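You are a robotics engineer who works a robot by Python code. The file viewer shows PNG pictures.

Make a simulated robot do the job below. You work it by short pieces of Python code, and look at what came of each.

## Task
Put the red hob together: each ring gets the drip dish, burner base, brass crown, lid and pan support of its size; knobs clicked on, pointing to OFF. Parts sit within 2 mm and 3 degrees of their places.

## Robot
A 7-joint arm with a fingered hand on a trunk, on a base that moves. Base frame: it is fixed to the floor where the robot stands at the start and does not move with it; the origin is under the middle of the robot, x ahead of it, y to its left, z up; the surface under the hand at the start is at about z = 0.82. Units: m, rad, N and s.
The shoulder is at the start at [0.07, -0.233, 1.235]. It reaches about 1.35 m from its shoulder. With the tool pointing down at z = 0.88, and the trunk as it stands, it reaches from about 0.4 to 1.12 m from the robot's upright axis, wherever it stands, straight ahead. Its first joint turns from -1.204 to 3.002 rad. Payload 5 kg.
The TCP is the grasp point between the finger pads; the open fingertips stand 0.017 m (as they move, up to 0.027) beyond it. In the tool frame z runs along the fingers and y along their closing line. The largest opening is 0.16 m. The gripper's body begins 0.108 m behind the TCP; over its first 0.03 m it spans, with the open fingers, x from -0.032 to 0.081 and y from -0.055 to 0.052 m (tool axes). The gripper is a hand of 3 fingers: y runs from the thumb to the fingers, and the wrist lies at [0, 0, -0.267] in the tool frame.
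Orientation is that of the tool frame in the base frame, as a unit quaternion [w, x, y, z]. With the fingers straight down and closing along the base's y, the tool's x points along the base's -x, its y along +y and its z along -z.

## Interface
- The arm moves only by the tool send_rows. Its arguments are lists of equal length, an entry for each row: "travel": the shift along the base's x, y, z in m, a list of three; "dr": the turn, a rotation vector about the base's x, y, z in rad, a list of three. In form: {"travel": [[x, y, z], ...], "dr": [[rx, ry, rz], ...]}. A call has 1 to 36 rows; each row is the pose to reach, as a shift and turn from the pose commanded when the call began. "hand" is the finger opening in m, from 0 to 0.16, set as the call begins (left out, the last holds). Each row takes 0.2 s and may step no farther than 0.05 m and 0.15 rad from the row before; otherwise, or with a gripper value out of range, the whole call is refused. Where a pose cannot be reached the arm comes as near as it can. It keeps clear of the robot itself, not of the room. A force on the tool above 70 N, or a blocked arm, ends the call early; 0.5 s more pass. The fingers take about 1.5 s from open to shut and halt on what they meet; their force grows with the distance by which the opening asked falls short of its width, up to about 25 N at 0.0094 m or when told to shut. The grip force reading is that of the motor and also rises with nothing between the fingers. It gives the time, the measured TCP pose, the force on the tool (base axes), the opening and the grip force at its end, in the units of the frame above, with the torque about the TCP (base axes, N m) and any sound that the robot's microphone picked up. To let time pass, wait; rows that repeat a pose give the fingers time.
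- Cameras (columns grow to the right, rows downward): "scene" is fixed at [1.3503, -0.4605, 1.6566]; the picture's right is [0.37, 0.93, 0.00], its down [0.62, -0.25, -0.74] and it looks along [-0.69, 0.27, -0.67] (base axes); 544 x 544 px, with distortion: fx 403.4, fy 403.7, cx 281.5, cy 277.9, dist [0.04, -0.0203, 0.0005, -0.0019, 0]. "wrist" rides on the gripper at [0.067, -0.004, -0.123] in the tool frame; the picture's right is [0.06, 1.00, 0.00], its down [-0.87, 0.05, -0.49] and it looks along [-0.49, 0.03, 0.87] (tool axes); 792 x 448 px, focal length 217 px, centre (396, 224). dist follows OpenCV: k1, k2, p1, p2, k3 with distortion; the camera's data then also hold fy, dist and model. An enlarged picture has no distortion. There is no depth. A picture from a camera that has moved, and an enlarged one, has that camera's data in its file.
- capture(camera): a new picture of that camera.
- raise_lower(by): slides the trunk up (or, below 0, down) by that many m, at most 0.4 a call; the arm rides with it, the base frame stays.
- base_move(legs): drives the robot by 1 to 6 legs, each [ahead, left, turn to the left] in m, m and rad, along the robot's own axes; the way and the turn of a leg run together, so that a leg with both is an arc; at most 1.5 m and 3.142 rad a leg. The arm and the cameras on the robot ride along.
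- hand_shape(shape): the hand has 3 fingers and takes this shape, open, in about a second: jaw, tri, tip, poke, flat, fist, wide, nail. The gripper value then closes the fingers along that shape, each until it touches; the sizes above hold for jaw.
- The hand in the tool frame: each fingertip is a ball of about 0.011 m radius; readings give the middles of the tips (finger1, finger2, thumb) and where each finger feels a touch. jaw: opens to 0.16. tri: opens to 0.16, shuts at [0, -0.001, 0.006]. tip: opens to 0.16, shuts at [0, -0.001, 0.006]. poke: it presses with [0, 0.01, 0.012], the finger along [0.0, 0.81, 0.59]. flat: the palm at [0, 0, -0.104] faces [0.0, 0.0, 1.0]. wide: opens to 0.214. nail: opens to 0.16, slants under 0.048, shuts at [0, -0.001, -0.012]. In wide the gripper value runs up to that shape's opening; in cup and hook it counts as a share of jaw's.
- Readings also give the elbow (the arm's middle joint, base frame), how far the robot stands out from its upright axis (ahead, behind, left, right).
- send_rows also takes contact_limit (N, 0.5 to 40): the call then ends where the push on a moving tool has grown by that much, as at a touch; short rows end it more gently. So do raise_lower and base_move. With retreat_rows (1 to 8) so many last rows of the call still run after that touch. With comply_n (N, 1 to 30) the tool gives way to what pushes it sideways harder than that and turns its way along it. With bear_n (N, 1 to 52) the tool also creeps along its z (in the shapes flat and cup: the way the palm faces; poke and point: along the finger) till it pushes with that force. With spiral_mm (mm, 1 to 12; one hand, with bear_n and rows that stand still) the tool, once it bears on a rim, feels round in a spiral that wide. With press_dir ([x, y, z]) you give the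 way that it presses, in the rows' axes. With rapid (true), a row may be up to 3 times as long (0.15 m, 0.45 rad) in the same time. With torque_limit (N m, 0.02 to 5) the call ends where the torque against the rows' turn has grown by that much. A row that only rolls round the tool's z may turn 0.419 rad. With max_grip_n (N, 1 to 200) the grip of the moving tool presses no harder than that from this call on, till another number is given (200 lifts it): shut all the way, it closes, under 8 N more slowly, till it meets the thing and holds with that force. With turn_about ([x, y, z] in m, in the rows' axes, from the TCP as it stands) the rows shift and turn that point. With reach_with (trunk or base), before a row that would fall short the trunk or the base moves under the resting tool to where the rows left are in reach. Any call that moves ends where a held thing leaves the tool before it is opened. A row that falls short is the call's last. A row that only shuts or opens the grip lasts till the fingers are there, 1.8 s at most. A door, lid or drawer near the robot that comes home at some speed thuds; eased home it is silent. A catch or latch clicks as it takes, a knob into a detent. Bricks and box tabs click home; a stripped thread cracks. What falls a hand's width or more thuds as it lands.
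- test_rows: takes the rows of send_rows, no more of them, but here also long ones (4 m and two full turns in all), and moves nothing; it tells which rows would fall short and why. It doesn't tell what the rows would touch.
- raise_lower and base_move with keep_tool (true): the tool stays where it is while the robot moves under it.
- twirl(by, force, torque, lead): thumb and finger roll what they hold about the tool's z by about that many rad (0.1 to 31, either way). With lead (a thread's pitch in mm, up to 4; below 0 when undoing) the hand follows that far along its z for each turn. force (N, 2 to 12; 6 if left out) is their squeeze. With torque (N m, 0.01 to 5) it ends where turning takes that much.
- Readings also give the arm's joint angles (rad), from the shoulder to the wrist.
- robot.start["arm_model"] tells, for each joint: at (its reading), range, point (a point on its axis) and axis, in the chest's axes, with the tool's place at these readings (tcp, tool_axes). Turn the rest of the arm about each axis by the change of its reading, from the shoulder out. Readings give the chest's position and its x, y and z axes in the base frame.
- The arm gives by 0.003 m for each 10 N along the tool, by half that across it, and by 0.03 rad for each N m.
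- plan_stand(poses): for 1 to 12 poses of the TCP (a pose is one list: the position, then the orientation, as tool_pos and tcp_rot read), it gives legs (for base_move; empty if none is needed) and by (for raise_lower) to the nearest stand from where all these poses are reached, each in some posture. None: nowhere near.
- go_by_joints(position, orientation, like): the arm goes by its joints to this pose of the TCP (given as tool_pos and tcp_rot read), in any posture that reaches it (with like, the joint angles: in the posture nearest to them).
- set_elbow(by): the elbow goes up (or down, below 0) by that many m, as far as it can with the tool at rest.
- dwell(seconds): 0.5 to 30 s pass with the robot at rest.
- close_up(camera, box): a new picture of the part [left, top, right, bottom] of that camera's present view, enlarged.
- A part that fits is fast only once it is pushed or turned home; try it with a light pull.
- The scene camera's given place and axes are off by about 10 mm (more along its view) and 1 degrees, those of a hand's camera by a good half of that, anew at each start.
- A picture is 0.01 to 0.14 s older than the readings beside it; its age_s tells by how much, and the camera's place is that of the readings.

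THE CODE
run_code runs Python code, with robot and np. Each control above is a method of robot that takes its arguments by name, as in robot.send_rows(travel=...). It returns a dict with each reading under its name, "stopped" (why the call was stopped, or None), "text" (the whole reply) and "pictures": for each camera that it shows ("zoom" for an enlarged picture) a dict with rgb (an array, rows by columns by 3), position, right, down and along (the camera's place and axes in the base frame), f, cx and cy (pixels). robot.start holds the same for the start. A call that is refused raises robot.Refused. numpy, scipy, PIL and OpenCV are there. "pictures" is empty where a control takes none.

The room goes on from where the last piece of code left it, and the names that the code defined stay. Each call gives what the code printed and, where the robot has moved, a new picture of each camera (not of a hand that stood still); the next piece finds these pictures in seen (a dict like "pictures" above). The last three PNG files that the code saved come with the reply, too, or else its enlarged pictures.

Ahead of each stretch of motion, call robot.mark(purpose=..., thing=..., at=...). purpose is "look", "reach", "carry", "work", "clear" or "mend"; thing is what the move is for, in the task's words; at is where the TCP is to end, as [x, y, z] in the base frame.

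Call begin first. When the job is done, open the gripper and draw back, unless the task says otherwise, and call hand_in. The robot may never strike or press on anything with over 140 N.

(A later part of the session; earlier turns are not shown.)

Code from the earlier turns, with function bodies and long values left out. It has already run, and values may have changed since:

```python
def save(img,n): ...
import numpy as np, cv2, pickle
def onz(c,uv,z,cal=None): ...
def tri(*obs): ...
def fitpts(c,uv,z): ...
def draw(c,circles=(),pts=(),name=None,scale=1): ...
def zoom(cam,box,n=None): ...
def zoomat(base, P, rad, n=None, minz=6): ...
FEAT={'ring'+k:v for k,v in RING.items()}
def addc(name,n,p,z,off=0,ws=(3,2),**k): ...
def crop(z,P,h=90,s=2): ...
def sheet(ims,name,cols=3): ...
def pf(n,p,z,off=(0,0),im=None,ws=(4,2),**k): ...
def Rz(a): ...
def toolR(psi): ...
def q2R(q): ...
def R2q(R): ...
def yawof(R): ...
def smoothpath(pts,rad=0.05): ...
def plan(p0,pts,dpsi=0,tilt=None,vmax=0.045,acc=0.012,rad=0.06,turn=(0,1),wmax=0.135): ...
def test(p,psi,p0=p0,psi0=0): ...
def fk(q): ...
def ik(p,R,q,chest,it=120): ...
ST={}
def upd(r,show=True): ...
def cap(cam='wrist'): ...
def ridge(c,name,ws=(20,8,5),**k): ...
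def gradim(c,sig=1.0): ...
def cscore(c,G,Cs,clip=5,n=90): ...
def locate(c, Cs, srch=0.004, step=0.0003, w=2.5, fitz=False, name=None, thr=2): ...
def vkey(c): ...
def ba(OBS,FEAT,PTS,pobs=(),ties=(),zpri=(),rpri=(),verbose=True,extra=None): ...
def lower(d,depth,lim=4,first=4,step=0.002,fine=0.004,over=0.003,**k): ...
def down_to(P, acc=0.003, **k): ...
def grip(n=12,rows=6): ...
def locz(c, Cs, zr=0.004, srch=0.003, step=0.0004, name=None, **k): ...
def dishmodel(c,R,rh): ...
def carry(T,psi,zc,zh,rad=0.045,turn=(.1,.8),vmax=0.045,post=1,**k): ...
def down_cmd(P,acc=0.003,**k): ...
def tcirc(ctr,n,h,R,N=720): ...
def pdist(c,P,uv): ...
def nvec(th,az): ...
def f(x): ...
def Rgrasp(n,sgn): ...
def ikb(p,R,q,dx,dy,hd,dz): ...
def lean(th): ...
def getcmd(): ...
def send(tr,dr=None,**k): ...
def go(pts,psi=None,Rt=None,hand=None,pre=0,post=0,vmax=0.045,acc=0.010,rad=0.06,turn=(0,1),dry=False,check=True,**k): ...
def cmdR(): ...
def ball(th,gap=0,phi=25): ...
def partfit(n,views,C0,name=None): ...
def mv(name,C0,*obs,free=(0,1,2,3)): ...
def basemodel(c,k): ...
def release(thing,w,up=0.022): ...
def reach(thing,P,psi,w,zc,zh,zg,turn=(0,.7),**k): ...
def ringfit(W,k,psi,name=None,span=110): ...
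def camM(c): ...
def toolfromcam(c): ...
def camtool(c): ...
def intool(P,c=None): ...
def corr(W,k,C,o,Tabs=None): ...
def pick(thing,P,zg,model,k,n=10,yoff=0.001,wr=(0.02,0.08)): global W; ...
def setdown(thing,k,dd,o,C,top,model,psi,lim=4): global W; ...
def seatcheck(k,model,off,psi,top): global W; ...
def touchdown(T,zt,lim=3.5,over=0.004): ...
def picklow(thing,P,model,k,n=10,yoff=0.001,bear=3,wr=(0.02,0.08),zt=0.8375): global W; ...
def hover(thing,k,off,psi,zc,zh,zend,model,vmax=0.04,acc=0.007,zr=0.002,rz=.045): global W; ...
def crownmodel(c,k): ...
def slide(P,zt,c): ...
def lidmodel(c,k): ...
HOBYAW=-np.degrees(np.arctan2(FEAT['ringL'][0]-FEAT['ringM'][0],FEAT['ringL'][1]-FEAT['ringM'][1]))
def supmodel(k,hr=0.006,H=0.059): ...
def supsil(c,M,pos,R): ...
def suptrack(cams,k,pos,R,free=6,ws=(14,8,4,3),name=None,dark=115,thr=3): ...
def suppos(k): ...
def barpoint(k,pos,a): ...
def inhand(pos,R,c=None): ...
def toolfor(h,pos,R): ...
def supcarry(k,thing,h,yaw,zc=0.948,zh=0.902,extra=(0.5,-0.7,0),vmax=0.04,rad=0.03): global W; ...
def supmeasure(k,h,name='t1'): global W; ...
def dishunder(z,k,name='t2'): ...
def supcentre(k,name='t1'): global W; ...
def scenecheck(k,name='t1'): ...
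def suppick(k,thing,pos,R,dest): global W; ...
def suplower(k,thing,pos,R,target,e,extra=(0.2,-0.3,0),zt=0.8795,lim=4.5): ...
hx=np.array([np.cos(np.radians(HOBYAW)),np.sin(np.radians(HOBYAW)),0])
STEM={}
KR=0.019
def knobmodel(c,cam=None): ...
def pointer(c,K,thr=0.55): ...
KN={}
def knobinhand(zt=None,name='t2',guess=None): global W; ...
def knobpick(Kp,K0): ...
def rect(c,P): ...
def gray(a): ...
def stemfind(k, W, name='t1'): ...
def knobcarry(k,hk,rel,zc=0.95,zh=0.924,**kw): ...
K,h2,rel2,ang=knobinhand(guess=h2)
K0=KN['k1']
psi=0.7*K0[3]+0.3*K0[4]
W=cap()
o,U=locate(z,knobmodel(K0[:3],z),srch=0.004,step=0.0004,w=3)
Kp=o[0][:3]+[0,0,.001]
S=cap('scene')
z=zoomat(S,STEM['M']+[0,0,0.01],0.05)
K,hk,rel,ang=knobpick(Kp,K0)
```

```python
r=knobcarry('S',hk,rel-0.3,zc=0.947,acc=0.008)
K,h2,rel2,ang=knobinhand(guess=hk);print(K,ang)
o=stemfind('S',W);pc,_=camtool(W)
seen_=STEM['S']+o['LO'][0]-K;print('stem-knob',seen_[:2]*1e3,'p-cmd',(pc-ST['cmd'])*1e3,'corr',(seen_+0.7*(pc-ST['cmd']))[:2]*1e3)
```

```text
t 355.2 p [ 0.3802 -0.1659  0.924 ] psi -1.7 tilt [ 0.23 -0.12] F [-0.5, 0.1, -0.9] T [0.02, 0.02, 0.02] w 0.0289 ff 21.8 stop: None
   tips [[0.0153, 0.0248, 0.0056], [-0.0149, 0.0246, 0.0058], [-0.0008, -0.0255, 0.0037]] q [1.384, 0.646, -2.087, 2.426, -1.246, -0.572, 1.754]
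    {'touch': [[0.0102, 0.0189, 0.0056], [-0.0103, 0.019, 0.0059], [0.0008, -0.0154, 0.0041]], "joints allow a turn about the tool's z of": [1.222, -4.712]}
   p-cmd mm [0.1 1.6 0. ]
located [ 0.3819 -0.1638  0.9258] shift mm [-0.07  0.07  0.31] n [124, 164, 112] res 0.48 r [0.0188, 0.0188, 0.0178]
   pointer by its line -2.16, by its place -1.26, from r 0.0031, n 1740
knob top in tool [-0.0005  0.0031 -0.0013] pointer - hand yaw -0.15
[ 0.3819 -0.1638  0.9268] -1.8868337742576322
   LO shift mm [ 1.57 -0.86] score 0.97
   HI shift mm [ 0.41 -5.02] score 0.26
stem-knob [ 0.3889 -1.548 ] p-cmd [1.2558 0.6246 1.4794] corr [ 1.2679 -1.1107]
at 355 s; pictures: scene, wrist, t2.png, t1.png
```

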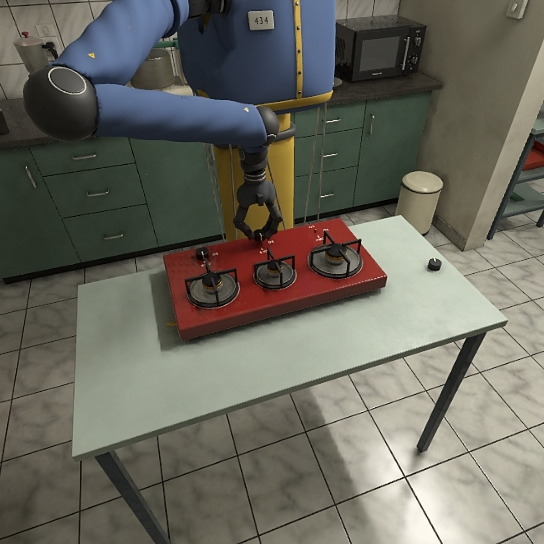

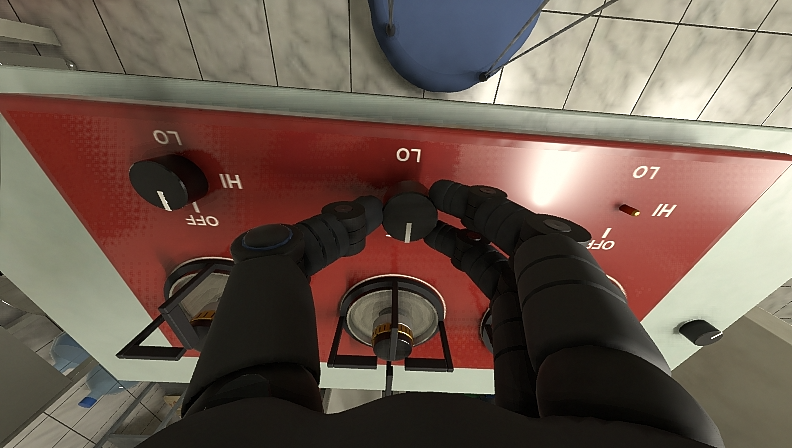

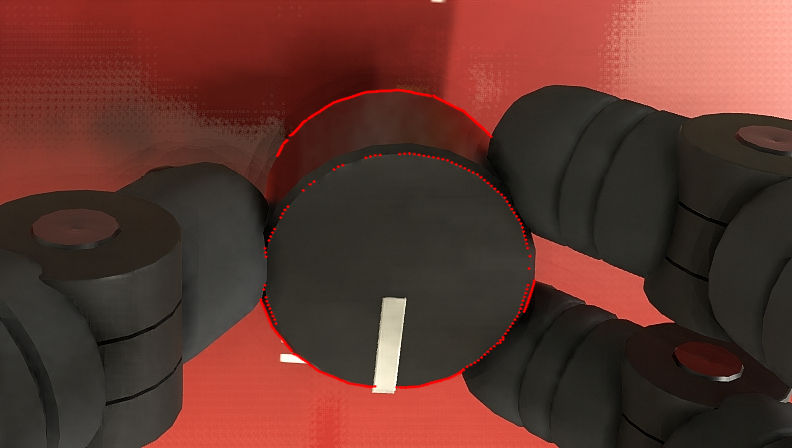

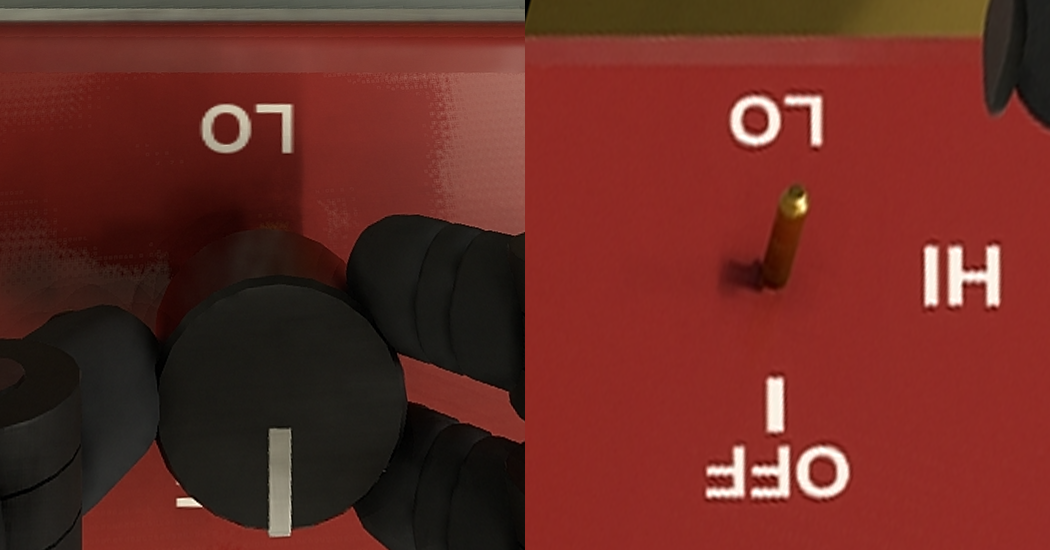

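```python
def knobseat(k,d,h):
    c=ST['cmd']+[d[0],d[1],0];zs=0.9024+h[2]   # TCP height with the knob home
    robot.mark(purpose='carry',thing='knob',at=[c[0],c[1],zs])
    r=lower(d,ST['cmd'][2]-zs-0.0015,lim=5,over=0.002)
    if ST['p'][2]>zs+0.004: print('held up high');return None
    robot.mark(purpose='work',thing='knob',at=[c[0],c[1],zs-0.001])
    r=send([[0,0,0]]*6,bear_n=16);return r
r=knobseat('S',[0.0003,-0.0006],h2)
print(ST['cmd'])
K,h3,rel2,ang=knobinhand(guess=h2);print(K,ang);o=stemfind('S',W)
```

```text
t 358.9 p [ 0.3798 -0.1678  0.9005] psi -1.7 tilt [ 0.34 -0.12] F [0.0, -0.3, 1.8] T [0.06, -0.03, 0.03] w 0.0288 ff 22.4 stop: None
   tips [[0.0153, 0.0248, 0.0056], [-0.0146, 0.0241, 0.0058], [-0.0008, -0.0255, 0.0037]] q [1.34, 0.658, -2.093, 2.386, -1.218, -0.607, 1.698]
    {'touch': [[0.0098, 0.0193, 0.006], [-0.0104, 0.0189, 0.0059], [0.0, -0.0154, 0.0041]], "joints allow a turn about the tool's z of": [1.222, -4.712], 'heard': 'snap'}
   p-cmd mm [-0.6  0.3  0.5]
['heard: snap']
t 360.2 p [ 0.38   -0.1683  0.8997] psi -1.6 tilt [ 0.34 -0.23] F [-1.7, -0.9, 15.4] T [0.0, 0.03, -0.01] w 0.0299 ff 21.5 stop: None
   tips [[0.0145, 0.0249, 0.0057], [-0.0146, 0.0241, 0.0058], [-0.0008, -0.0255, 0.0037]] q [1.339, 0.66, -2.091, 2.382, -1.216, -0.607, 1.691]
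    {'mean force': [-1.31, -1.86, 12.83], 'touch': [[0.0103, 0.0181, 0.0052], [-0.0105, 0.0175, 0.0054], [0.0, -0.0163, 0.0038]], "joints allow a turn about the tool's z of": [1.222, -4.712]}
   cmd (read back) [ 0.3796 -0.1675  0.8939] planned [ 0.3804 -0.1681  0.9   ]
   p-cmd mm [-0.1 -0.4  5.8]
[ 0.3801 -0.1679  0.8939]
located [ 0.3812 -0.165   0.901 ] shift mm [0.11 0.12 0.15] n [108, 163, 139] res 0.34 r [0.0188, 0.0188, 0.0178]
   pointer by its line -2.04, by its place -1.91, from r 0.0030, n 1798
knob top in tool [-0.0004  0.0028 -0.0024] pointer - hand yaw -0.35
[ 0.3812 -0.165   0.902 ] -2.0049969458765045
   LO shift mm [ 0.78 -0.43] score 0.97
   HI shift mm [-3.31 -2.88] score 0.23
at 360 s; pictures: scene, wrist, t2.png, t1.png
```

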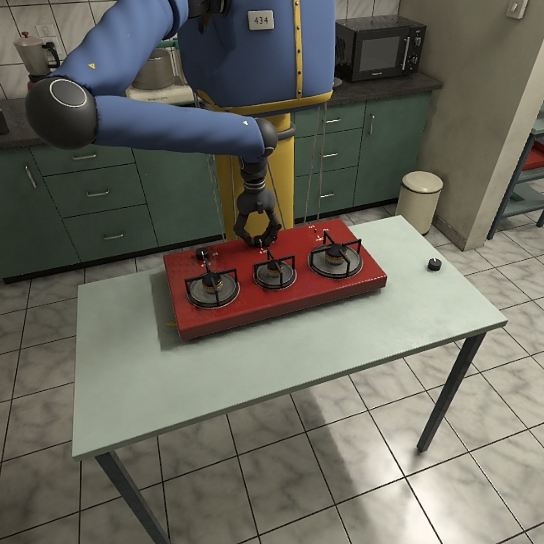

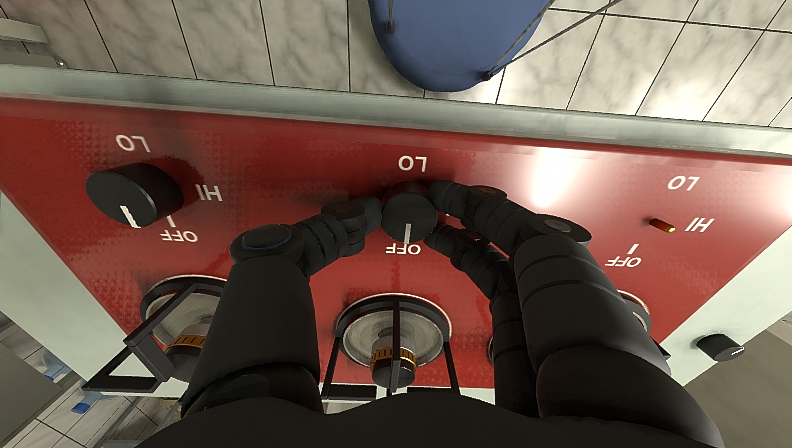

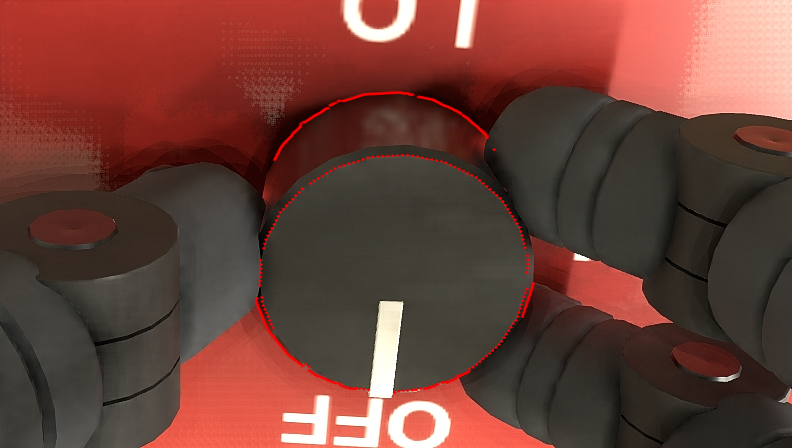

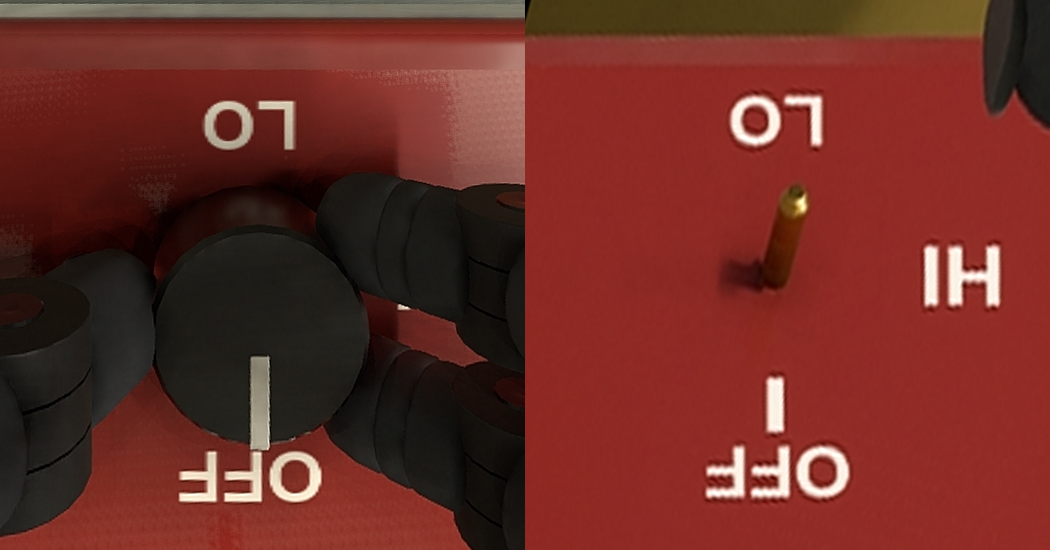

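```python
c=ST['cmd'];robot.mark(purpose='work',thing='knob',at=[c[0],c[1],c[2]+0.0078])
r=send([[0,0,z_] for z_ in (0.002,0.0045,0.0068,0.0078,0.0078,0.0078)])
K,h3,rel2,ang=knobinhand(guess=h2);print(K,ang)
assert r['mean force'][2]<-2 and K[2]<0.9035
release('knob',0.056,up=0.022)
K0=KN['k3'];psi=0.7*K0[3]+0.3*K0[4]
r=reach('knob',K0[:3],psi,0.056,0.975,0.872,0.8405,turn=(0.1,.85),post=1)
W=cap();z=zoomat(W,K0[:3]-[0,0,.008],.035); o,U=locate(z,knobmodel(K0[:3],z),srch=0.004,step=0.0004,w=3); Kp=o[0][:3]+[0,0,.001];print(Kp,K0,pointer(z,Kp));draw(z,[],U,name='t2')
S=cap('scene');z=zoomat(S,STEM['S']+[0,0,0.01],0.05);save(z['rgb'],'z.png')
```

```text
t 361.5 p [ 0.3797 -0.1669  0.9008] psi -1.7 tilt [ 0.23 -0.23] F [1.3, -2.3, -5.7] T [-0.01, -0.02, 0.02] w 0.0297 ff 22.7 stop: None
   tips [[0.0145, 0.0249, 0.0057], [-0.0146, 0.0241, 0.0058], [-0.0008, -0.0255, 0.0037]] q [1.34, 0.654, -2.091, 2.388, -1.223, -0.607, 1.705]
    {'mean force': [0.96, -2.04, -5.44], 'touch': [[0.0102, 0.0188, 0.0056], [-0.0098, 0.0196, 0.006], [0.0, -0.0161, 0.0036]], "joints allow a turn about the tool's z of": [1.222, -4.712]}
   p-cmd mm [-0.4  1.  -0.9]
located [ 0.3802 -0.1647  0.9015] shift mm [ 0.12 -0.02 -0.17] n [101, 157, 137] res 0.36 r [0.0188, 0.0188, 0.0178]
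   pointer by its line -2.08, by its place -1.82, from r 0.0031, n 1752
knob top in tool [-0.0006  0.0027 -0.0011] pointer - hand yaw -0.26
[ 0.3802 -0.1647  0.9025] -2.0011392599387423
t 364.5 p [ 0.3793 -0.1666  0.9236] psi -1.7 tilt [ 0.34 -0.23] F [1.2, 0.6, -0.6] T [0.01, -0.05, 0.0] w 0.0563 ff 0.0 stop: None
   tips [[0.0148, 0.0391, 0.0058], [-0.0144, 0.0384, 0.0064], [-0.0004, -0.0401, 0.0053]] q [1.374, 0.656, -2.075, 2.424, -1.253, -0.576, 1.745]
    {"joints allow a turn about the tool's z of": [1.222, -4.712]}
   p-cmd mm [-0.8  1.3 -0.1]
t 371.6 p [0.6242 0.3291 0.8725] psi 155.0 tilt [0.3  0.29] F [-0.1, 0.6, 0.6] T [0.0, 0.01, -0.01] w 0.0564 ff 0.0 stop: None
   tips [[0.0148, 0.0391, 0.0058], [-0.0144, 0.0384, 0.0064], [-0.0004, -0.0401, 0.0053]] q [1.447, -0.269, -2.063, 1.307, -1.093, 0.0, -1.1]
    {"joints allow a turn about the tool's z of": [4.189, -2.094]}
   p-cmd mm [0.1 0.6 0.5]
located [0.6229 0.3291 0.841 ] shift mm [-1.19  0.65  0.  ] n [170, 167] res 0.39 r [0.0187, 0.0188]
   pointer by its line 155.18, by its place 155.37, from r 0.0030, n 1669
[0.6229 0.3291 0.842 ] [  0.6241   0.3285   0.842  155.1342 154.6465] (np.float64(155.1806988352918), np.float64(155.36608035946196))
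at 372 s; pictures: scene, wrist, t2.png, z.png
```

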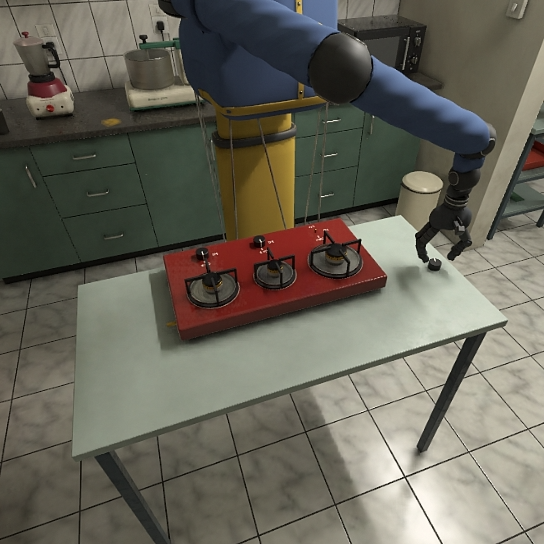

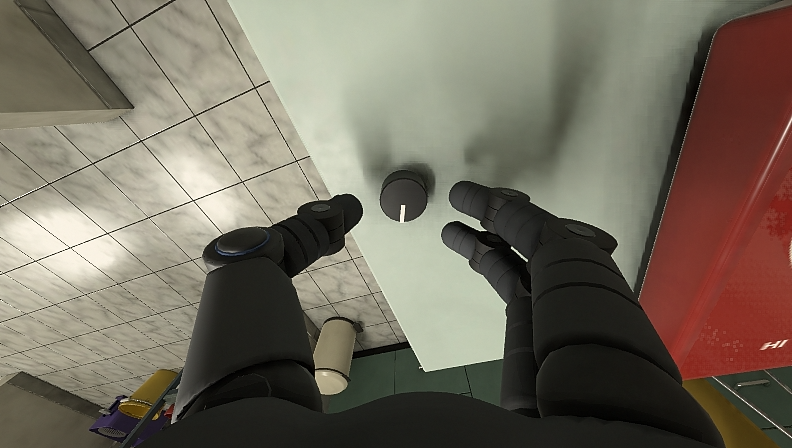

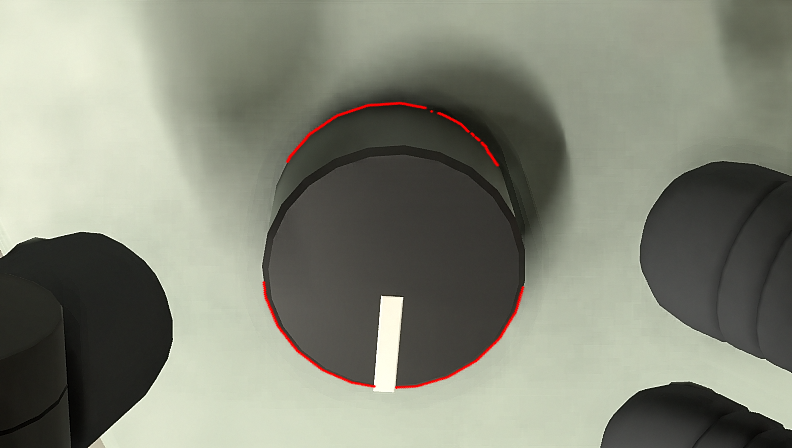

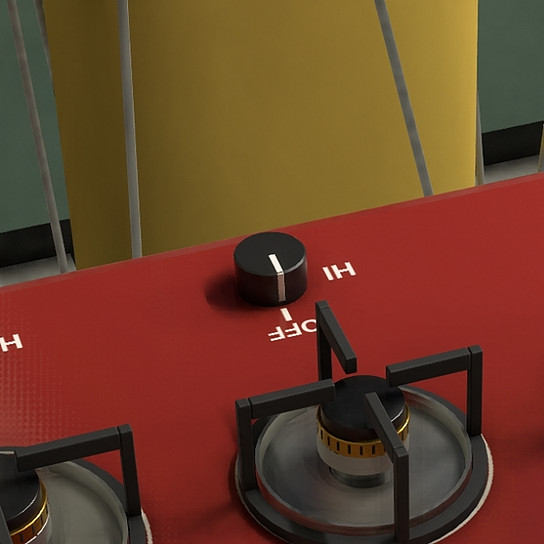

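```python
K,hk,rel,ang=knobpick(Kp,K0);print(K,ang)
```

```text
t 373.0 p [0.6241 0.3293 0.8414] psi 154.9 tilt [0.3  0.29] F [0.6, 0.4, 0.5] T [0.02, -0.01, 0.03] w 0.0564 ff 0.0 stop: None
   tips [[0.0148, 0.0391, 0.0058], [-0.0144, 0.0384, 0.0064], [-0.0004, -0.0401, 0.0053]] q [1.374, -0.265, -2.039, 1.251, -1.115, -0.054, -1.157]
    {"joints allow a turn about the tool's z of": [4.363, -2.094]}
   p-cmd mm [0.4 0.1 0.9]
t 375.2 p [0.6241 0.3292 0.8414] psi 154.9 tilt [0.3  0.29] F [0.9, 1.3, 0.1] T [0.01, 0.01, -0.02] w 0.0302 ff 15.3 stop: None
   tips [[0.0148, 0.0246, 0.006], [-0.0154, 0.0262, 0.0056], [-0.0004, -0.0246, 0.0037]] q [1.374, -0.265, -2.039, 1.251, -1.115, -0.054, -1.157]
    {'mean force': [0.04, 0.12, 0.24], 'touch': [[0.0101, 0.0176, 0.0058], [-0.0113, 0.02, 0.0056], [-0.0011, -0.0155, 0.0044]], "joints allow a turn about the tool's z of": [4.363, -2.094]}
   p-cmd mm [ 0.4 -0.   0.9]
located [0.6231 0.3274 0.8418] shift mm [-0.32  0.09 -0.32] n [149, 93, 66] res 0.62 r [0.0188, 0.0187, 0.0179]
   pointer by its line 154.59, by its place 156.21, from r 0.0038, n 1648
knob top in tool [-0.0004  0.003  -0.0022] pointer - hand yaw 0.09
[0.6225 0.3275 0.8418] 155.0782837297715
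at 375 s; pictures: scene, wrist, t2.png
```

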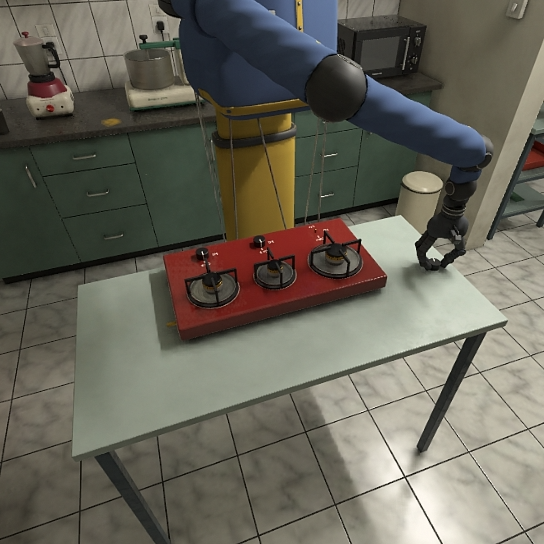

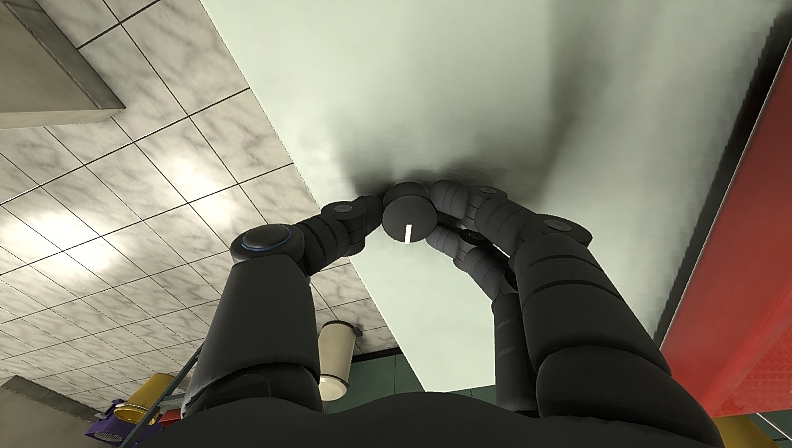

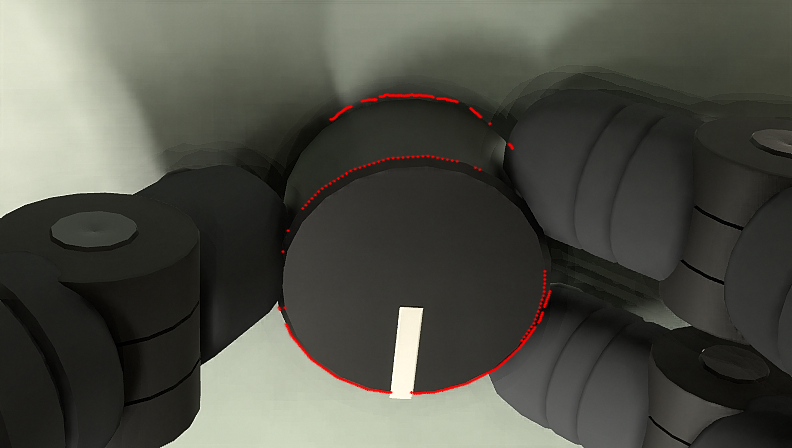

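```python
r=knobcarry('L',np.array([-0.0008,0.003,-0.0017]),-0.4,zc=0.967,acc=0.008)
K,h2,rel2,ang=knobinhand(guess=np.array([-0.0008,0.003,-0.0017]));print(K,ang)
o=stemfind('L',W);pc,_=camtool(W)
seen_=STEM['L']+o['LO'][0]-K;print('stem-knob',seen_[:2]*1e3,'p-cmd',(pc-ST['cmd'])*1e3,'corr',(seen_+0.7*(pc-ST['cmd']))[:2]*1e3)
```

```text
t 382.2 p [0.3862 0.0242 0.9221] psi -1.6 tilt [-0.12 -0.23] F [-0.2, -0.1, -0.9] T [-0.01, 0.0, 0.0] w 0.0298 ff 15.2 stop: None
   tips [[0.015, 0.0245, 0.0046], [-0.0154, 0.0262, 0.0056], [-0.0001, -0.0254, 0.0057]] q [1.463, 0.161, -2.11, 2.262, -1.201, -0.435, 2.08]
    {'touch': [[0.0102, 0.0172, 0.0064], [-0.0104, 0.0193, 0.0062], [-0.0014, -0.0155, 0.0055]], "joints allow a turn about the tool's z of": [0.873, -5.061]}
   p-cmd mm [-0.7  1.4 -1.9]
located [0.3882 0.0247 0.9231] shift mm [ 0.04 -0.03 -0.23] n [134, 137, 65] res 0.49 r [0.0188, 0.0188, 0.0179]
   pointer by its line -0.85, by its place -0.44, from r 0.0036, n 1677
knob top in tool [-0.0012  0.0026 -0.0015] pointer - hand yaw 0.88
[0.3882 0.0247 0.9241] -0.7245418826349069
   LO shift mm [-0.06 -1.6 ] score 0.97
   HI shift mm [2.9  2.69] score 0.22
stem-knob [-0.4528 -0.5207] p-cmd [-0.0385 -0.6563 -1.4129] corr [-0.4797 -0.9801]
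at 382 s; pictures: scene, wrist, t2.png, t1.png
```

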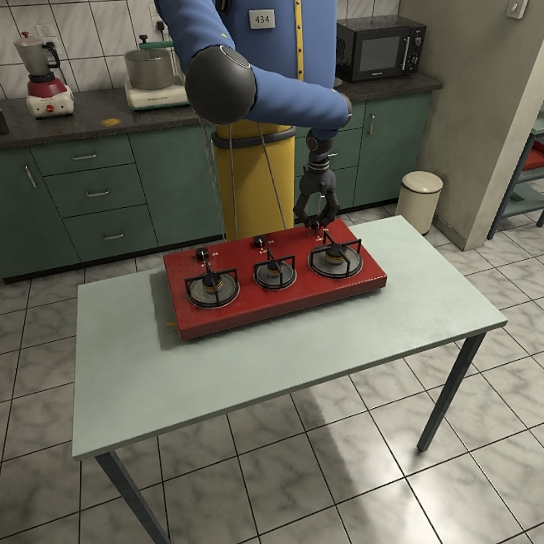

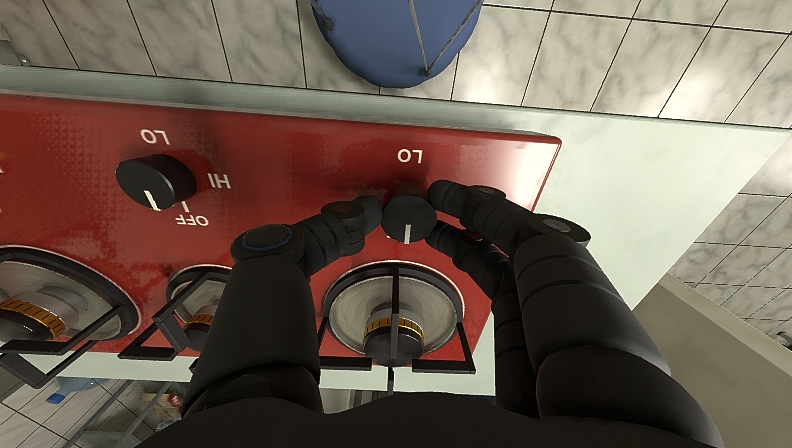

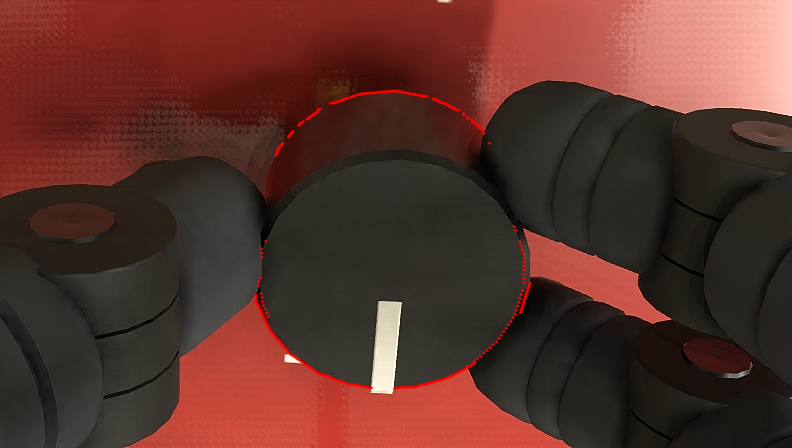

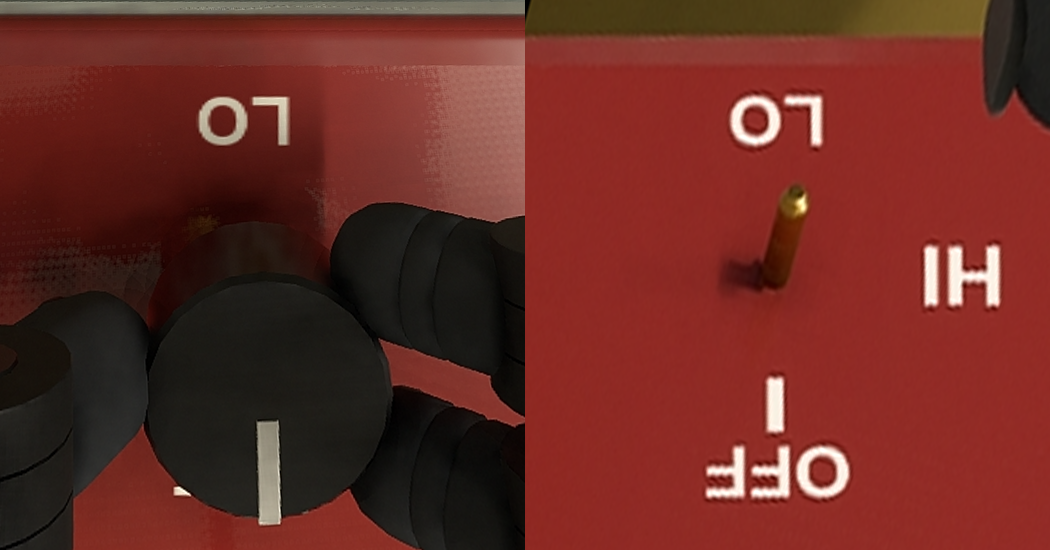

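```python
z=zoomat(W,K-[0,0,.008],.035)
m=knobmodel(K,z)
ob,Ub=locate(z,[m[1]],srch=0.002,step=0.0002,w=2.5)
g=z['rgb'].astype(float).min(2);yy,xx=np.nonzero(g>150);P=onz(z,np.c_[xx+.5,yy+.5],K[2]+0.0002)[:,:2]-K[:2]
mm=(np.hypot(*P.T)<0.021)&(abs(P[:,1])<0.004)&(P[:,0]>0);Q=P[mm];print('pointer x range',Q[:,0].min(),Q[:,0].max(),'y mean',Q[:,1].mean())
ot,Ut=locate(z,[[K[0]+0.0005,K[1],K[2],KR-0.0012]],srch=0.0008,step=0.0001,w=2)
print(ob,ot)
im=np.clip(z['rgb'].astype(float)*3,0,255).astype(np.uint8);z2=dict(z);z2['rgb']=im
draw(z2,[],np.vstack([np.vstack(Ub),np.vstack(Ut)]) if isinstance(Ub,list) else np.vstack([Ub,Ut]),name='t2')
```

```text
located [0.3882 0.0247 0.9026] shift mm [0. 0. 0.] n [138] res 0.30 r [0.0188]
pointer x range 0.0035820944490404516 0.018678537417991026 y mean -6.283930059473516e-05
located [0.389  0.0247 0.9241] shift mm [0.27 0.03 0.  ] n [118] res 0.62 r [0.0178]
[array([   0.3882,    0.0247,    0.9026,    0.0188, -236.2063, -116.2063])] [array([0.389 , 0.0247, 0.9241, 0.0178])]
at 382 s; pictures: t2.png
```

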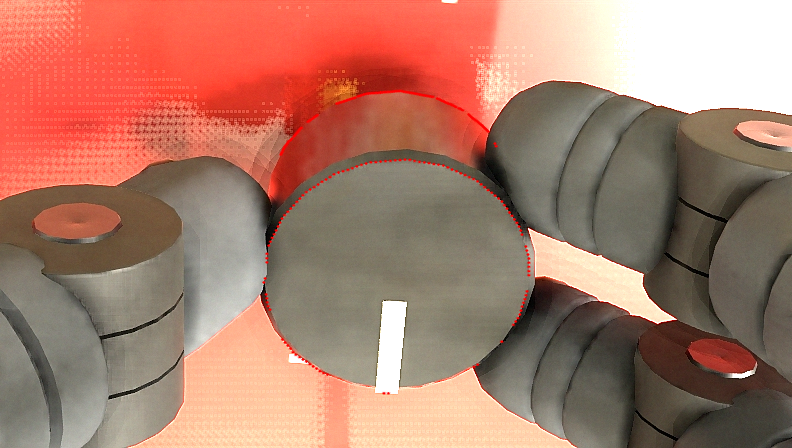

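```python
d=[-0.0014,-0.0002];zs=0.9024+h2[2];c=ST['cmd']+[d[0],d[1],0]
robot.mark(purpose='carry',thing='knob',at=[c[0],c[1],zs])
depth=ST['cmd'][2]-zs+0.0005
zz=[0.0003,0.001,0.002]
while zz[-1]<depth: zz.append(min(depth,zz[-1]+(0.002 if zz[-1]<depth-0.006 else 0.001)))
f=[min(1,(i+1)/4) for i in range(len(zz))]
r=send([[d[0]*a,d[1]*a,-b] for a,b in zip(f,zz)],[[0,-np.radians(1.8)*a,-np.radians(1.3)*a] for a in f],contact_limit=5)
if ST['p'][2]<zs+0.004:
    robot.mark(purpose='work',thing='knob',at=[c[0],c[1],zs-0.001])
    r=send([[0,0,0]]*5,bear_n=14)
print(ST['cmd'])
K,h3,rel2,ang=knobinhand(guess=h2);print(K,ang);o=stemfind('L',W)
```

```text
t 386.1 p [0.3856 0.0232 0.9019] psi -3.0 tilt [-0.17 -1.95] F [-1.2, 1.2, 2.3] T [0.01, 0.03, -0.03] w 0.0296 ff 21.8 stop: None
   tips [[0.015, 0.0245, 0.0046], [-0.0143, 0.0251, 0.0065], [-0.0001, -0.0254, 0.0057]] q [1.428, 0.147, -2.136, 2.241, -1.204, -0.501, 2.108]
    {'touch': [[0.0104, 0.0183, 0.0057], [-0.0093, 0.0189, 0.0054], [-0.0015, -0.0159, 0.0047]], "joints allow a turn about the tool's z of": [0.873, -5.236]}
   p-cmd mm [0.1 0.6 1.5]
t 387.3 p [0.3846 0.0233 0.9001] psi -3.0 tilt [-0.05 -1.95] F [-2.9, -0.7, 14.3] T [0.04, 0.01, -0.01] w 0.0297 ff 22.6 stop: None
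   tips [[0.015, 0.0222, 0.0042], [-0.0143, 0.0251, 0.0065], [-0.0003, -0.0256, 0.0044]] q [1.422, 0.152, -2.136, 2.238, -1.199, -0.504, 2.096]
    {'mean force': [-1.89, -0.27, 9.77], 'touch': [[0.0096, 0.0168, 0.0047], [-0.0098, 0.0188, 0.0051], [-0.0021, -0.0167, 0.0041]], "joints allow a turn about the tool's z of": [0.873, -5.061], 'heard': 'snap'}
   cmd (read back) [0.3856 0.0231 0.8949] planned [0.3855 0.0226 0.9004]
   p-cmd mm [-0.9  0.6  5.2]
['heard: snap']
[0.3855 0.0227 0.8949]
located [0.3882 0.0241 0.9   ] shift mm [-0.01  0.16 -0.03] n [123, 143, 151] res 0.35 r [0.0188, 0.0188, 0.0178]
   pointer by its line -1.21, by its place -1.07, from r 0.0031, n 1812
knob top in tool [-0.0019  0.0027 -0.0024] pointer - hand yaw 1.85
[0.3882 0.0241 0.901 ] -1.168040453597456
   LO shift mm [ 0.53 -1.82] score 0.97
   HI shift mm [-1.18 -4.96] score 0.19
at 387 s; pictures: scene, wrist, t2.png, t1.png
```

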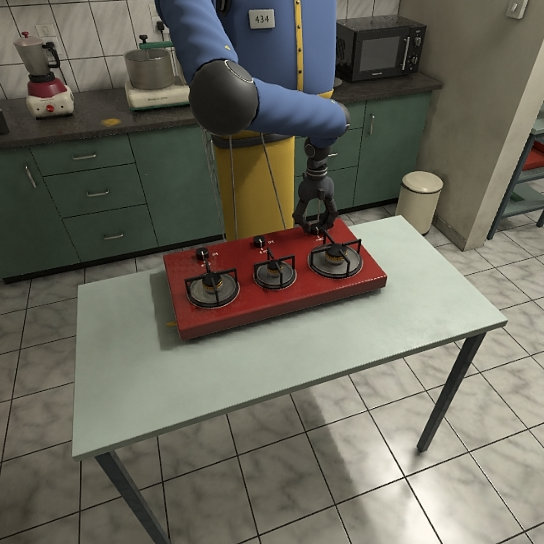

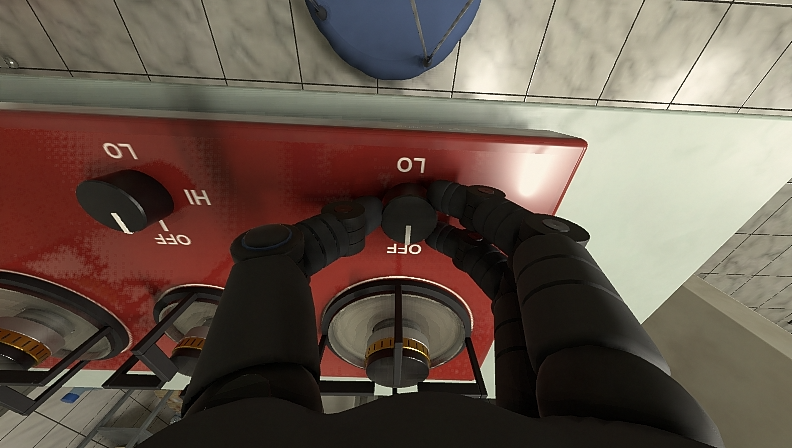

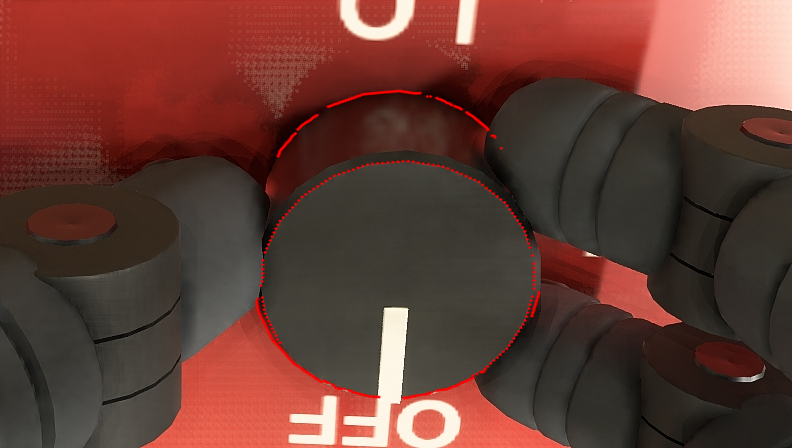

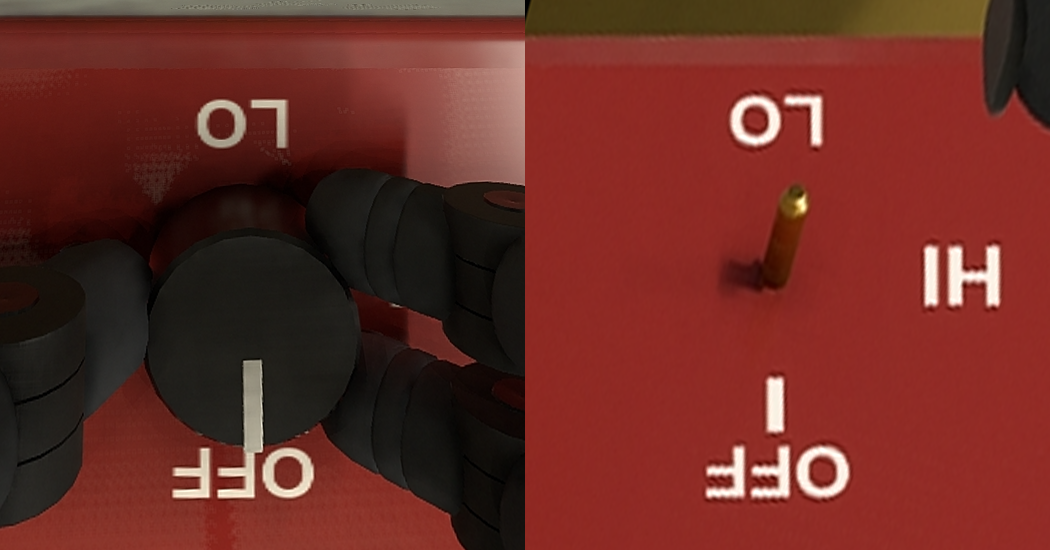

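```python
c=ST['cmd'];robot.mark(purpose='work',thing='knob',at=[c[0],c[1],c[2]+0.0074])
r=send([[0,0,z_] for z_ in (0.002,0.0045,0.0066,0.0074,0.0074,0.0074)])
K,h3,rel2,ang=knobinhand(guess=h2);print(K,ang)
assert r['mean force'][2]<-2 and K[2]<0.9038
c=ST['cmd'].copy();E=[0.45,0.0,1.09]
robot.mark(purpose='clear',thing='knob',at=E)
r=go([(c[0],c[1],0.985),E],psi=-2.0,hand=0.07,pre=3,turn=(.4,1),rad=0.04,post=1)
S=cap('scene');W=cap()
z=zoomat(S,FEAT['ringS'][:3]-0.04*hx,0.30);save(z['rgb'],'z.png')
```

```text
t 388.7 p [0.3838 0.022  0.901 ] psi -3.1 tilt [-0.17 -1.95] F [-1.5, -1.7, -6.0] T [-0.01, 0.02, 0.03] w 0.028 ff 22.4 stop: None
   tips [[0.0148, 0.0224, 0.0062], [-0.0143, 0.0251, 0.0065], [0.0006, -0.0243, 0.0044]] q [1.424, 0.148, -2.135, 2.241, -1.204, -0.501, 2.105]
    {'mean force': [-2.16, -1.18, -5.19], 'touch': [[0.0096, 0.0166, 0.0058], [-0.0104, 0.0188, 0.0058], [-0.002, -0.0169, 0.0046]], "joints allow a turn about the tool's z of": [0.873, -5.236]}
   p-cmd mm [-1.7 -0.7 -1.3]
located [0.3876 0.0255 0.9001] shift mm [ 0.26  0.14 -0.7 ] n [116, 143, 139] res 0.37 r [0.0188, 0.0188, 0.0178]
   pointer by its line -1.20, by its place -0.93, from r 0.0029, n 1770
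knob top in tool [-0.0019  0.0024 -0.0007] pointer - hand yaw 1.84
[0.3876 0.0255 0.9011] -1.1233374332942838
t 393.4 p [ 0.4503 -0.001   1.0896] psi -2.1 tilt [ 0.11 -0.23] F [0.7, -0.1, -0.8] T [0.02, -0.01, -0.01] w 0.0697 ff 0.0 stop: None
   tips [[0.0152, 0.045, 0.0062], [-0.0152, 0.0452, 0.0058], [-0.0007, -0.0469, 0.0051]] q [1.775, 0.281, -1.976, 2.377, -1.19, -0.113, 2.072]
    {"joints allow a turn about the tool's z of": [0.873, -5.061]}
   p-cmd mm [ 0.3 -1.  -0.4]
at 393 s; pictures: scene, wrist, t2.png, z.png
```

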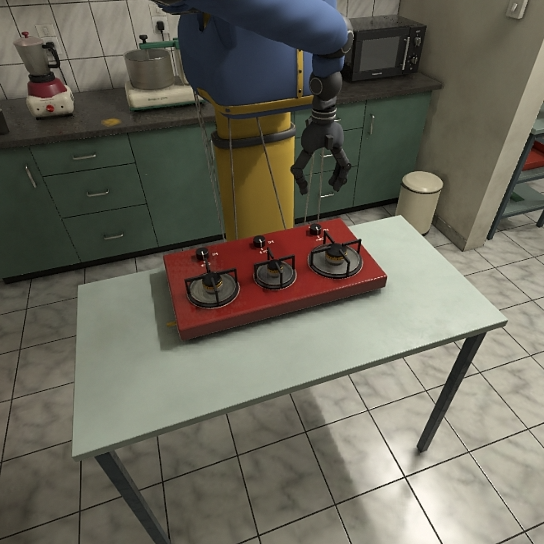

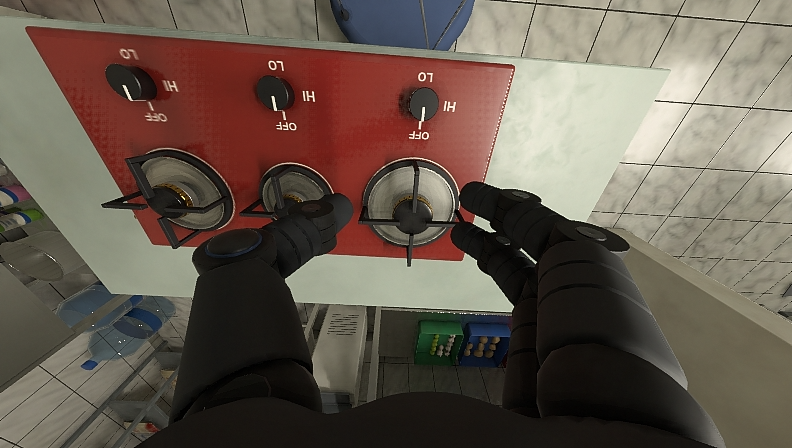

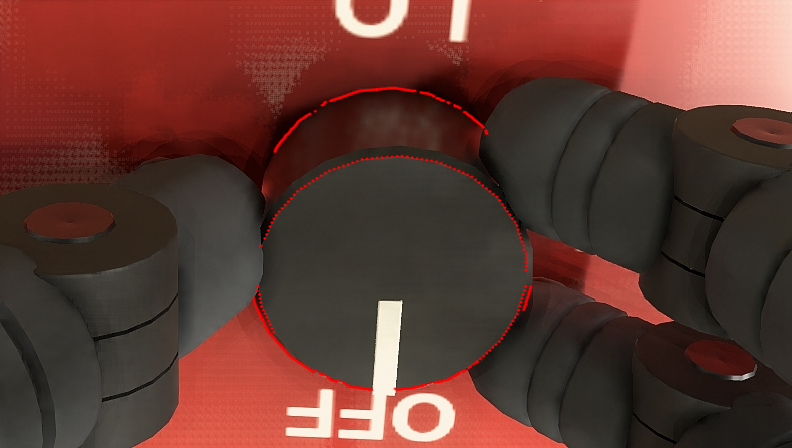

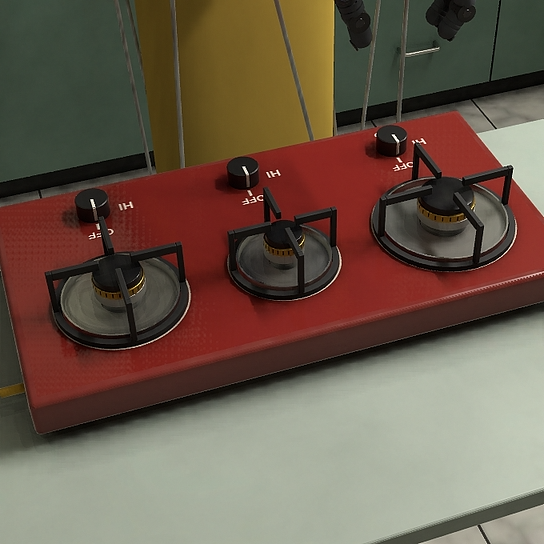

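```python
ims=[];ims2=[]
for k in 'MSL':
    for cam,nm in ((W,'wrist'),(S,'scene')):
        K0=np.array([STEM[k][0],STEM[k][1],0.902]);z=zoomat(cam,K0-[0,0,.008],.04)
        try:
            o,U=locate(z,knobmodel(K0,z),srch=0.003,step=0.0003,w=3);Kp=o[0][:3]+[0,0,.001];a=pointer(z,Kp);print(k,nm,'pointer - OFF: %.2f %.2f'%(a[0]-HOBYAW,a[1]-HOBYAW))
        except Exception as e: print(k,nm,e)
        if nm=='wrist': ims.append(rect(z,K0))
    z=zoomat(S,np.array([FEAT['ring'+k][0],FEAT['ring'+k][1],0.90]),0.1);ims2.append(z['rgb'])
sheet(ims,'t1',3);sheet(ims2,'t2',3)
z=zoomat(W,np.array([FEAT['ringL'][0],FEAT['ringL'][1],0.90]),0.1);save(z['rgb'],'z.png')
```

```text
located [ 0.3738 -0.344   0.901 ] shift mm [-0.26  0.76  0.  ] n [171, 180] res 0.24 r [0.0188, 0.0188]
   pointer by its line -3.10, by its place -2.65, from r 0.0030, n 1213
M wrist pointer - OFF: -0.98 -0.53
located [ 0.3746 -0.3449  0.901 ] shift mm [ 0.59 -0.14  0.  ] n [169, 142] res 0.25 r [0.0189, 0.0189]
   pointer by its line -3.27, by its place -1.85, from r 0.0027, n 105
M scene pointer - OFF: -1.14 0.27
located [ 0.3805 -0.1648  0.901 ] shift mm [-0.2  -0.33  0.  ] n [108, 180] res 0.26 r [0.0188, 0.0188]
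   pointer by its line -1.98, by its place -2.04, from r 0.0030, n 1088
S wrist pointer - OFF: 0.14 0.09
located [ 0.3815 -0.1648  0.901 ] shift mm [ 0.79 -0.37  0.  ] n [180, 147] res 0.28 r [0.0189, 0.019]
   pointer by its line -2.21, by its place -0.59, from r 0.0027, n 91
S scene pointer - OFF: -0.08 1.54
located [0.3876 0.0244 0.901 ] shift mm [-0.2  -1.35  0.  ] n [172, 78] res 0.29 r [0.0188, 0.0187]
   pointer by its line -1.53, by its place -1.37, from r 0.0030, n 968
L wrist pointer - OFF: 0.59 0.75
located [0.3885 0.0252 0.901 ] shift mm [ 0.66 -0.59  0.  ] n [180, 160] res 0.21 r [0.0189, 0.0189]
   pointer by its line -2.27, by its place 0.21, from r 0.0025, n 85
L scene pointer - OFF: -0.14 2.33
at 393 s; pictures: t1.png, t2.png, z.png
```

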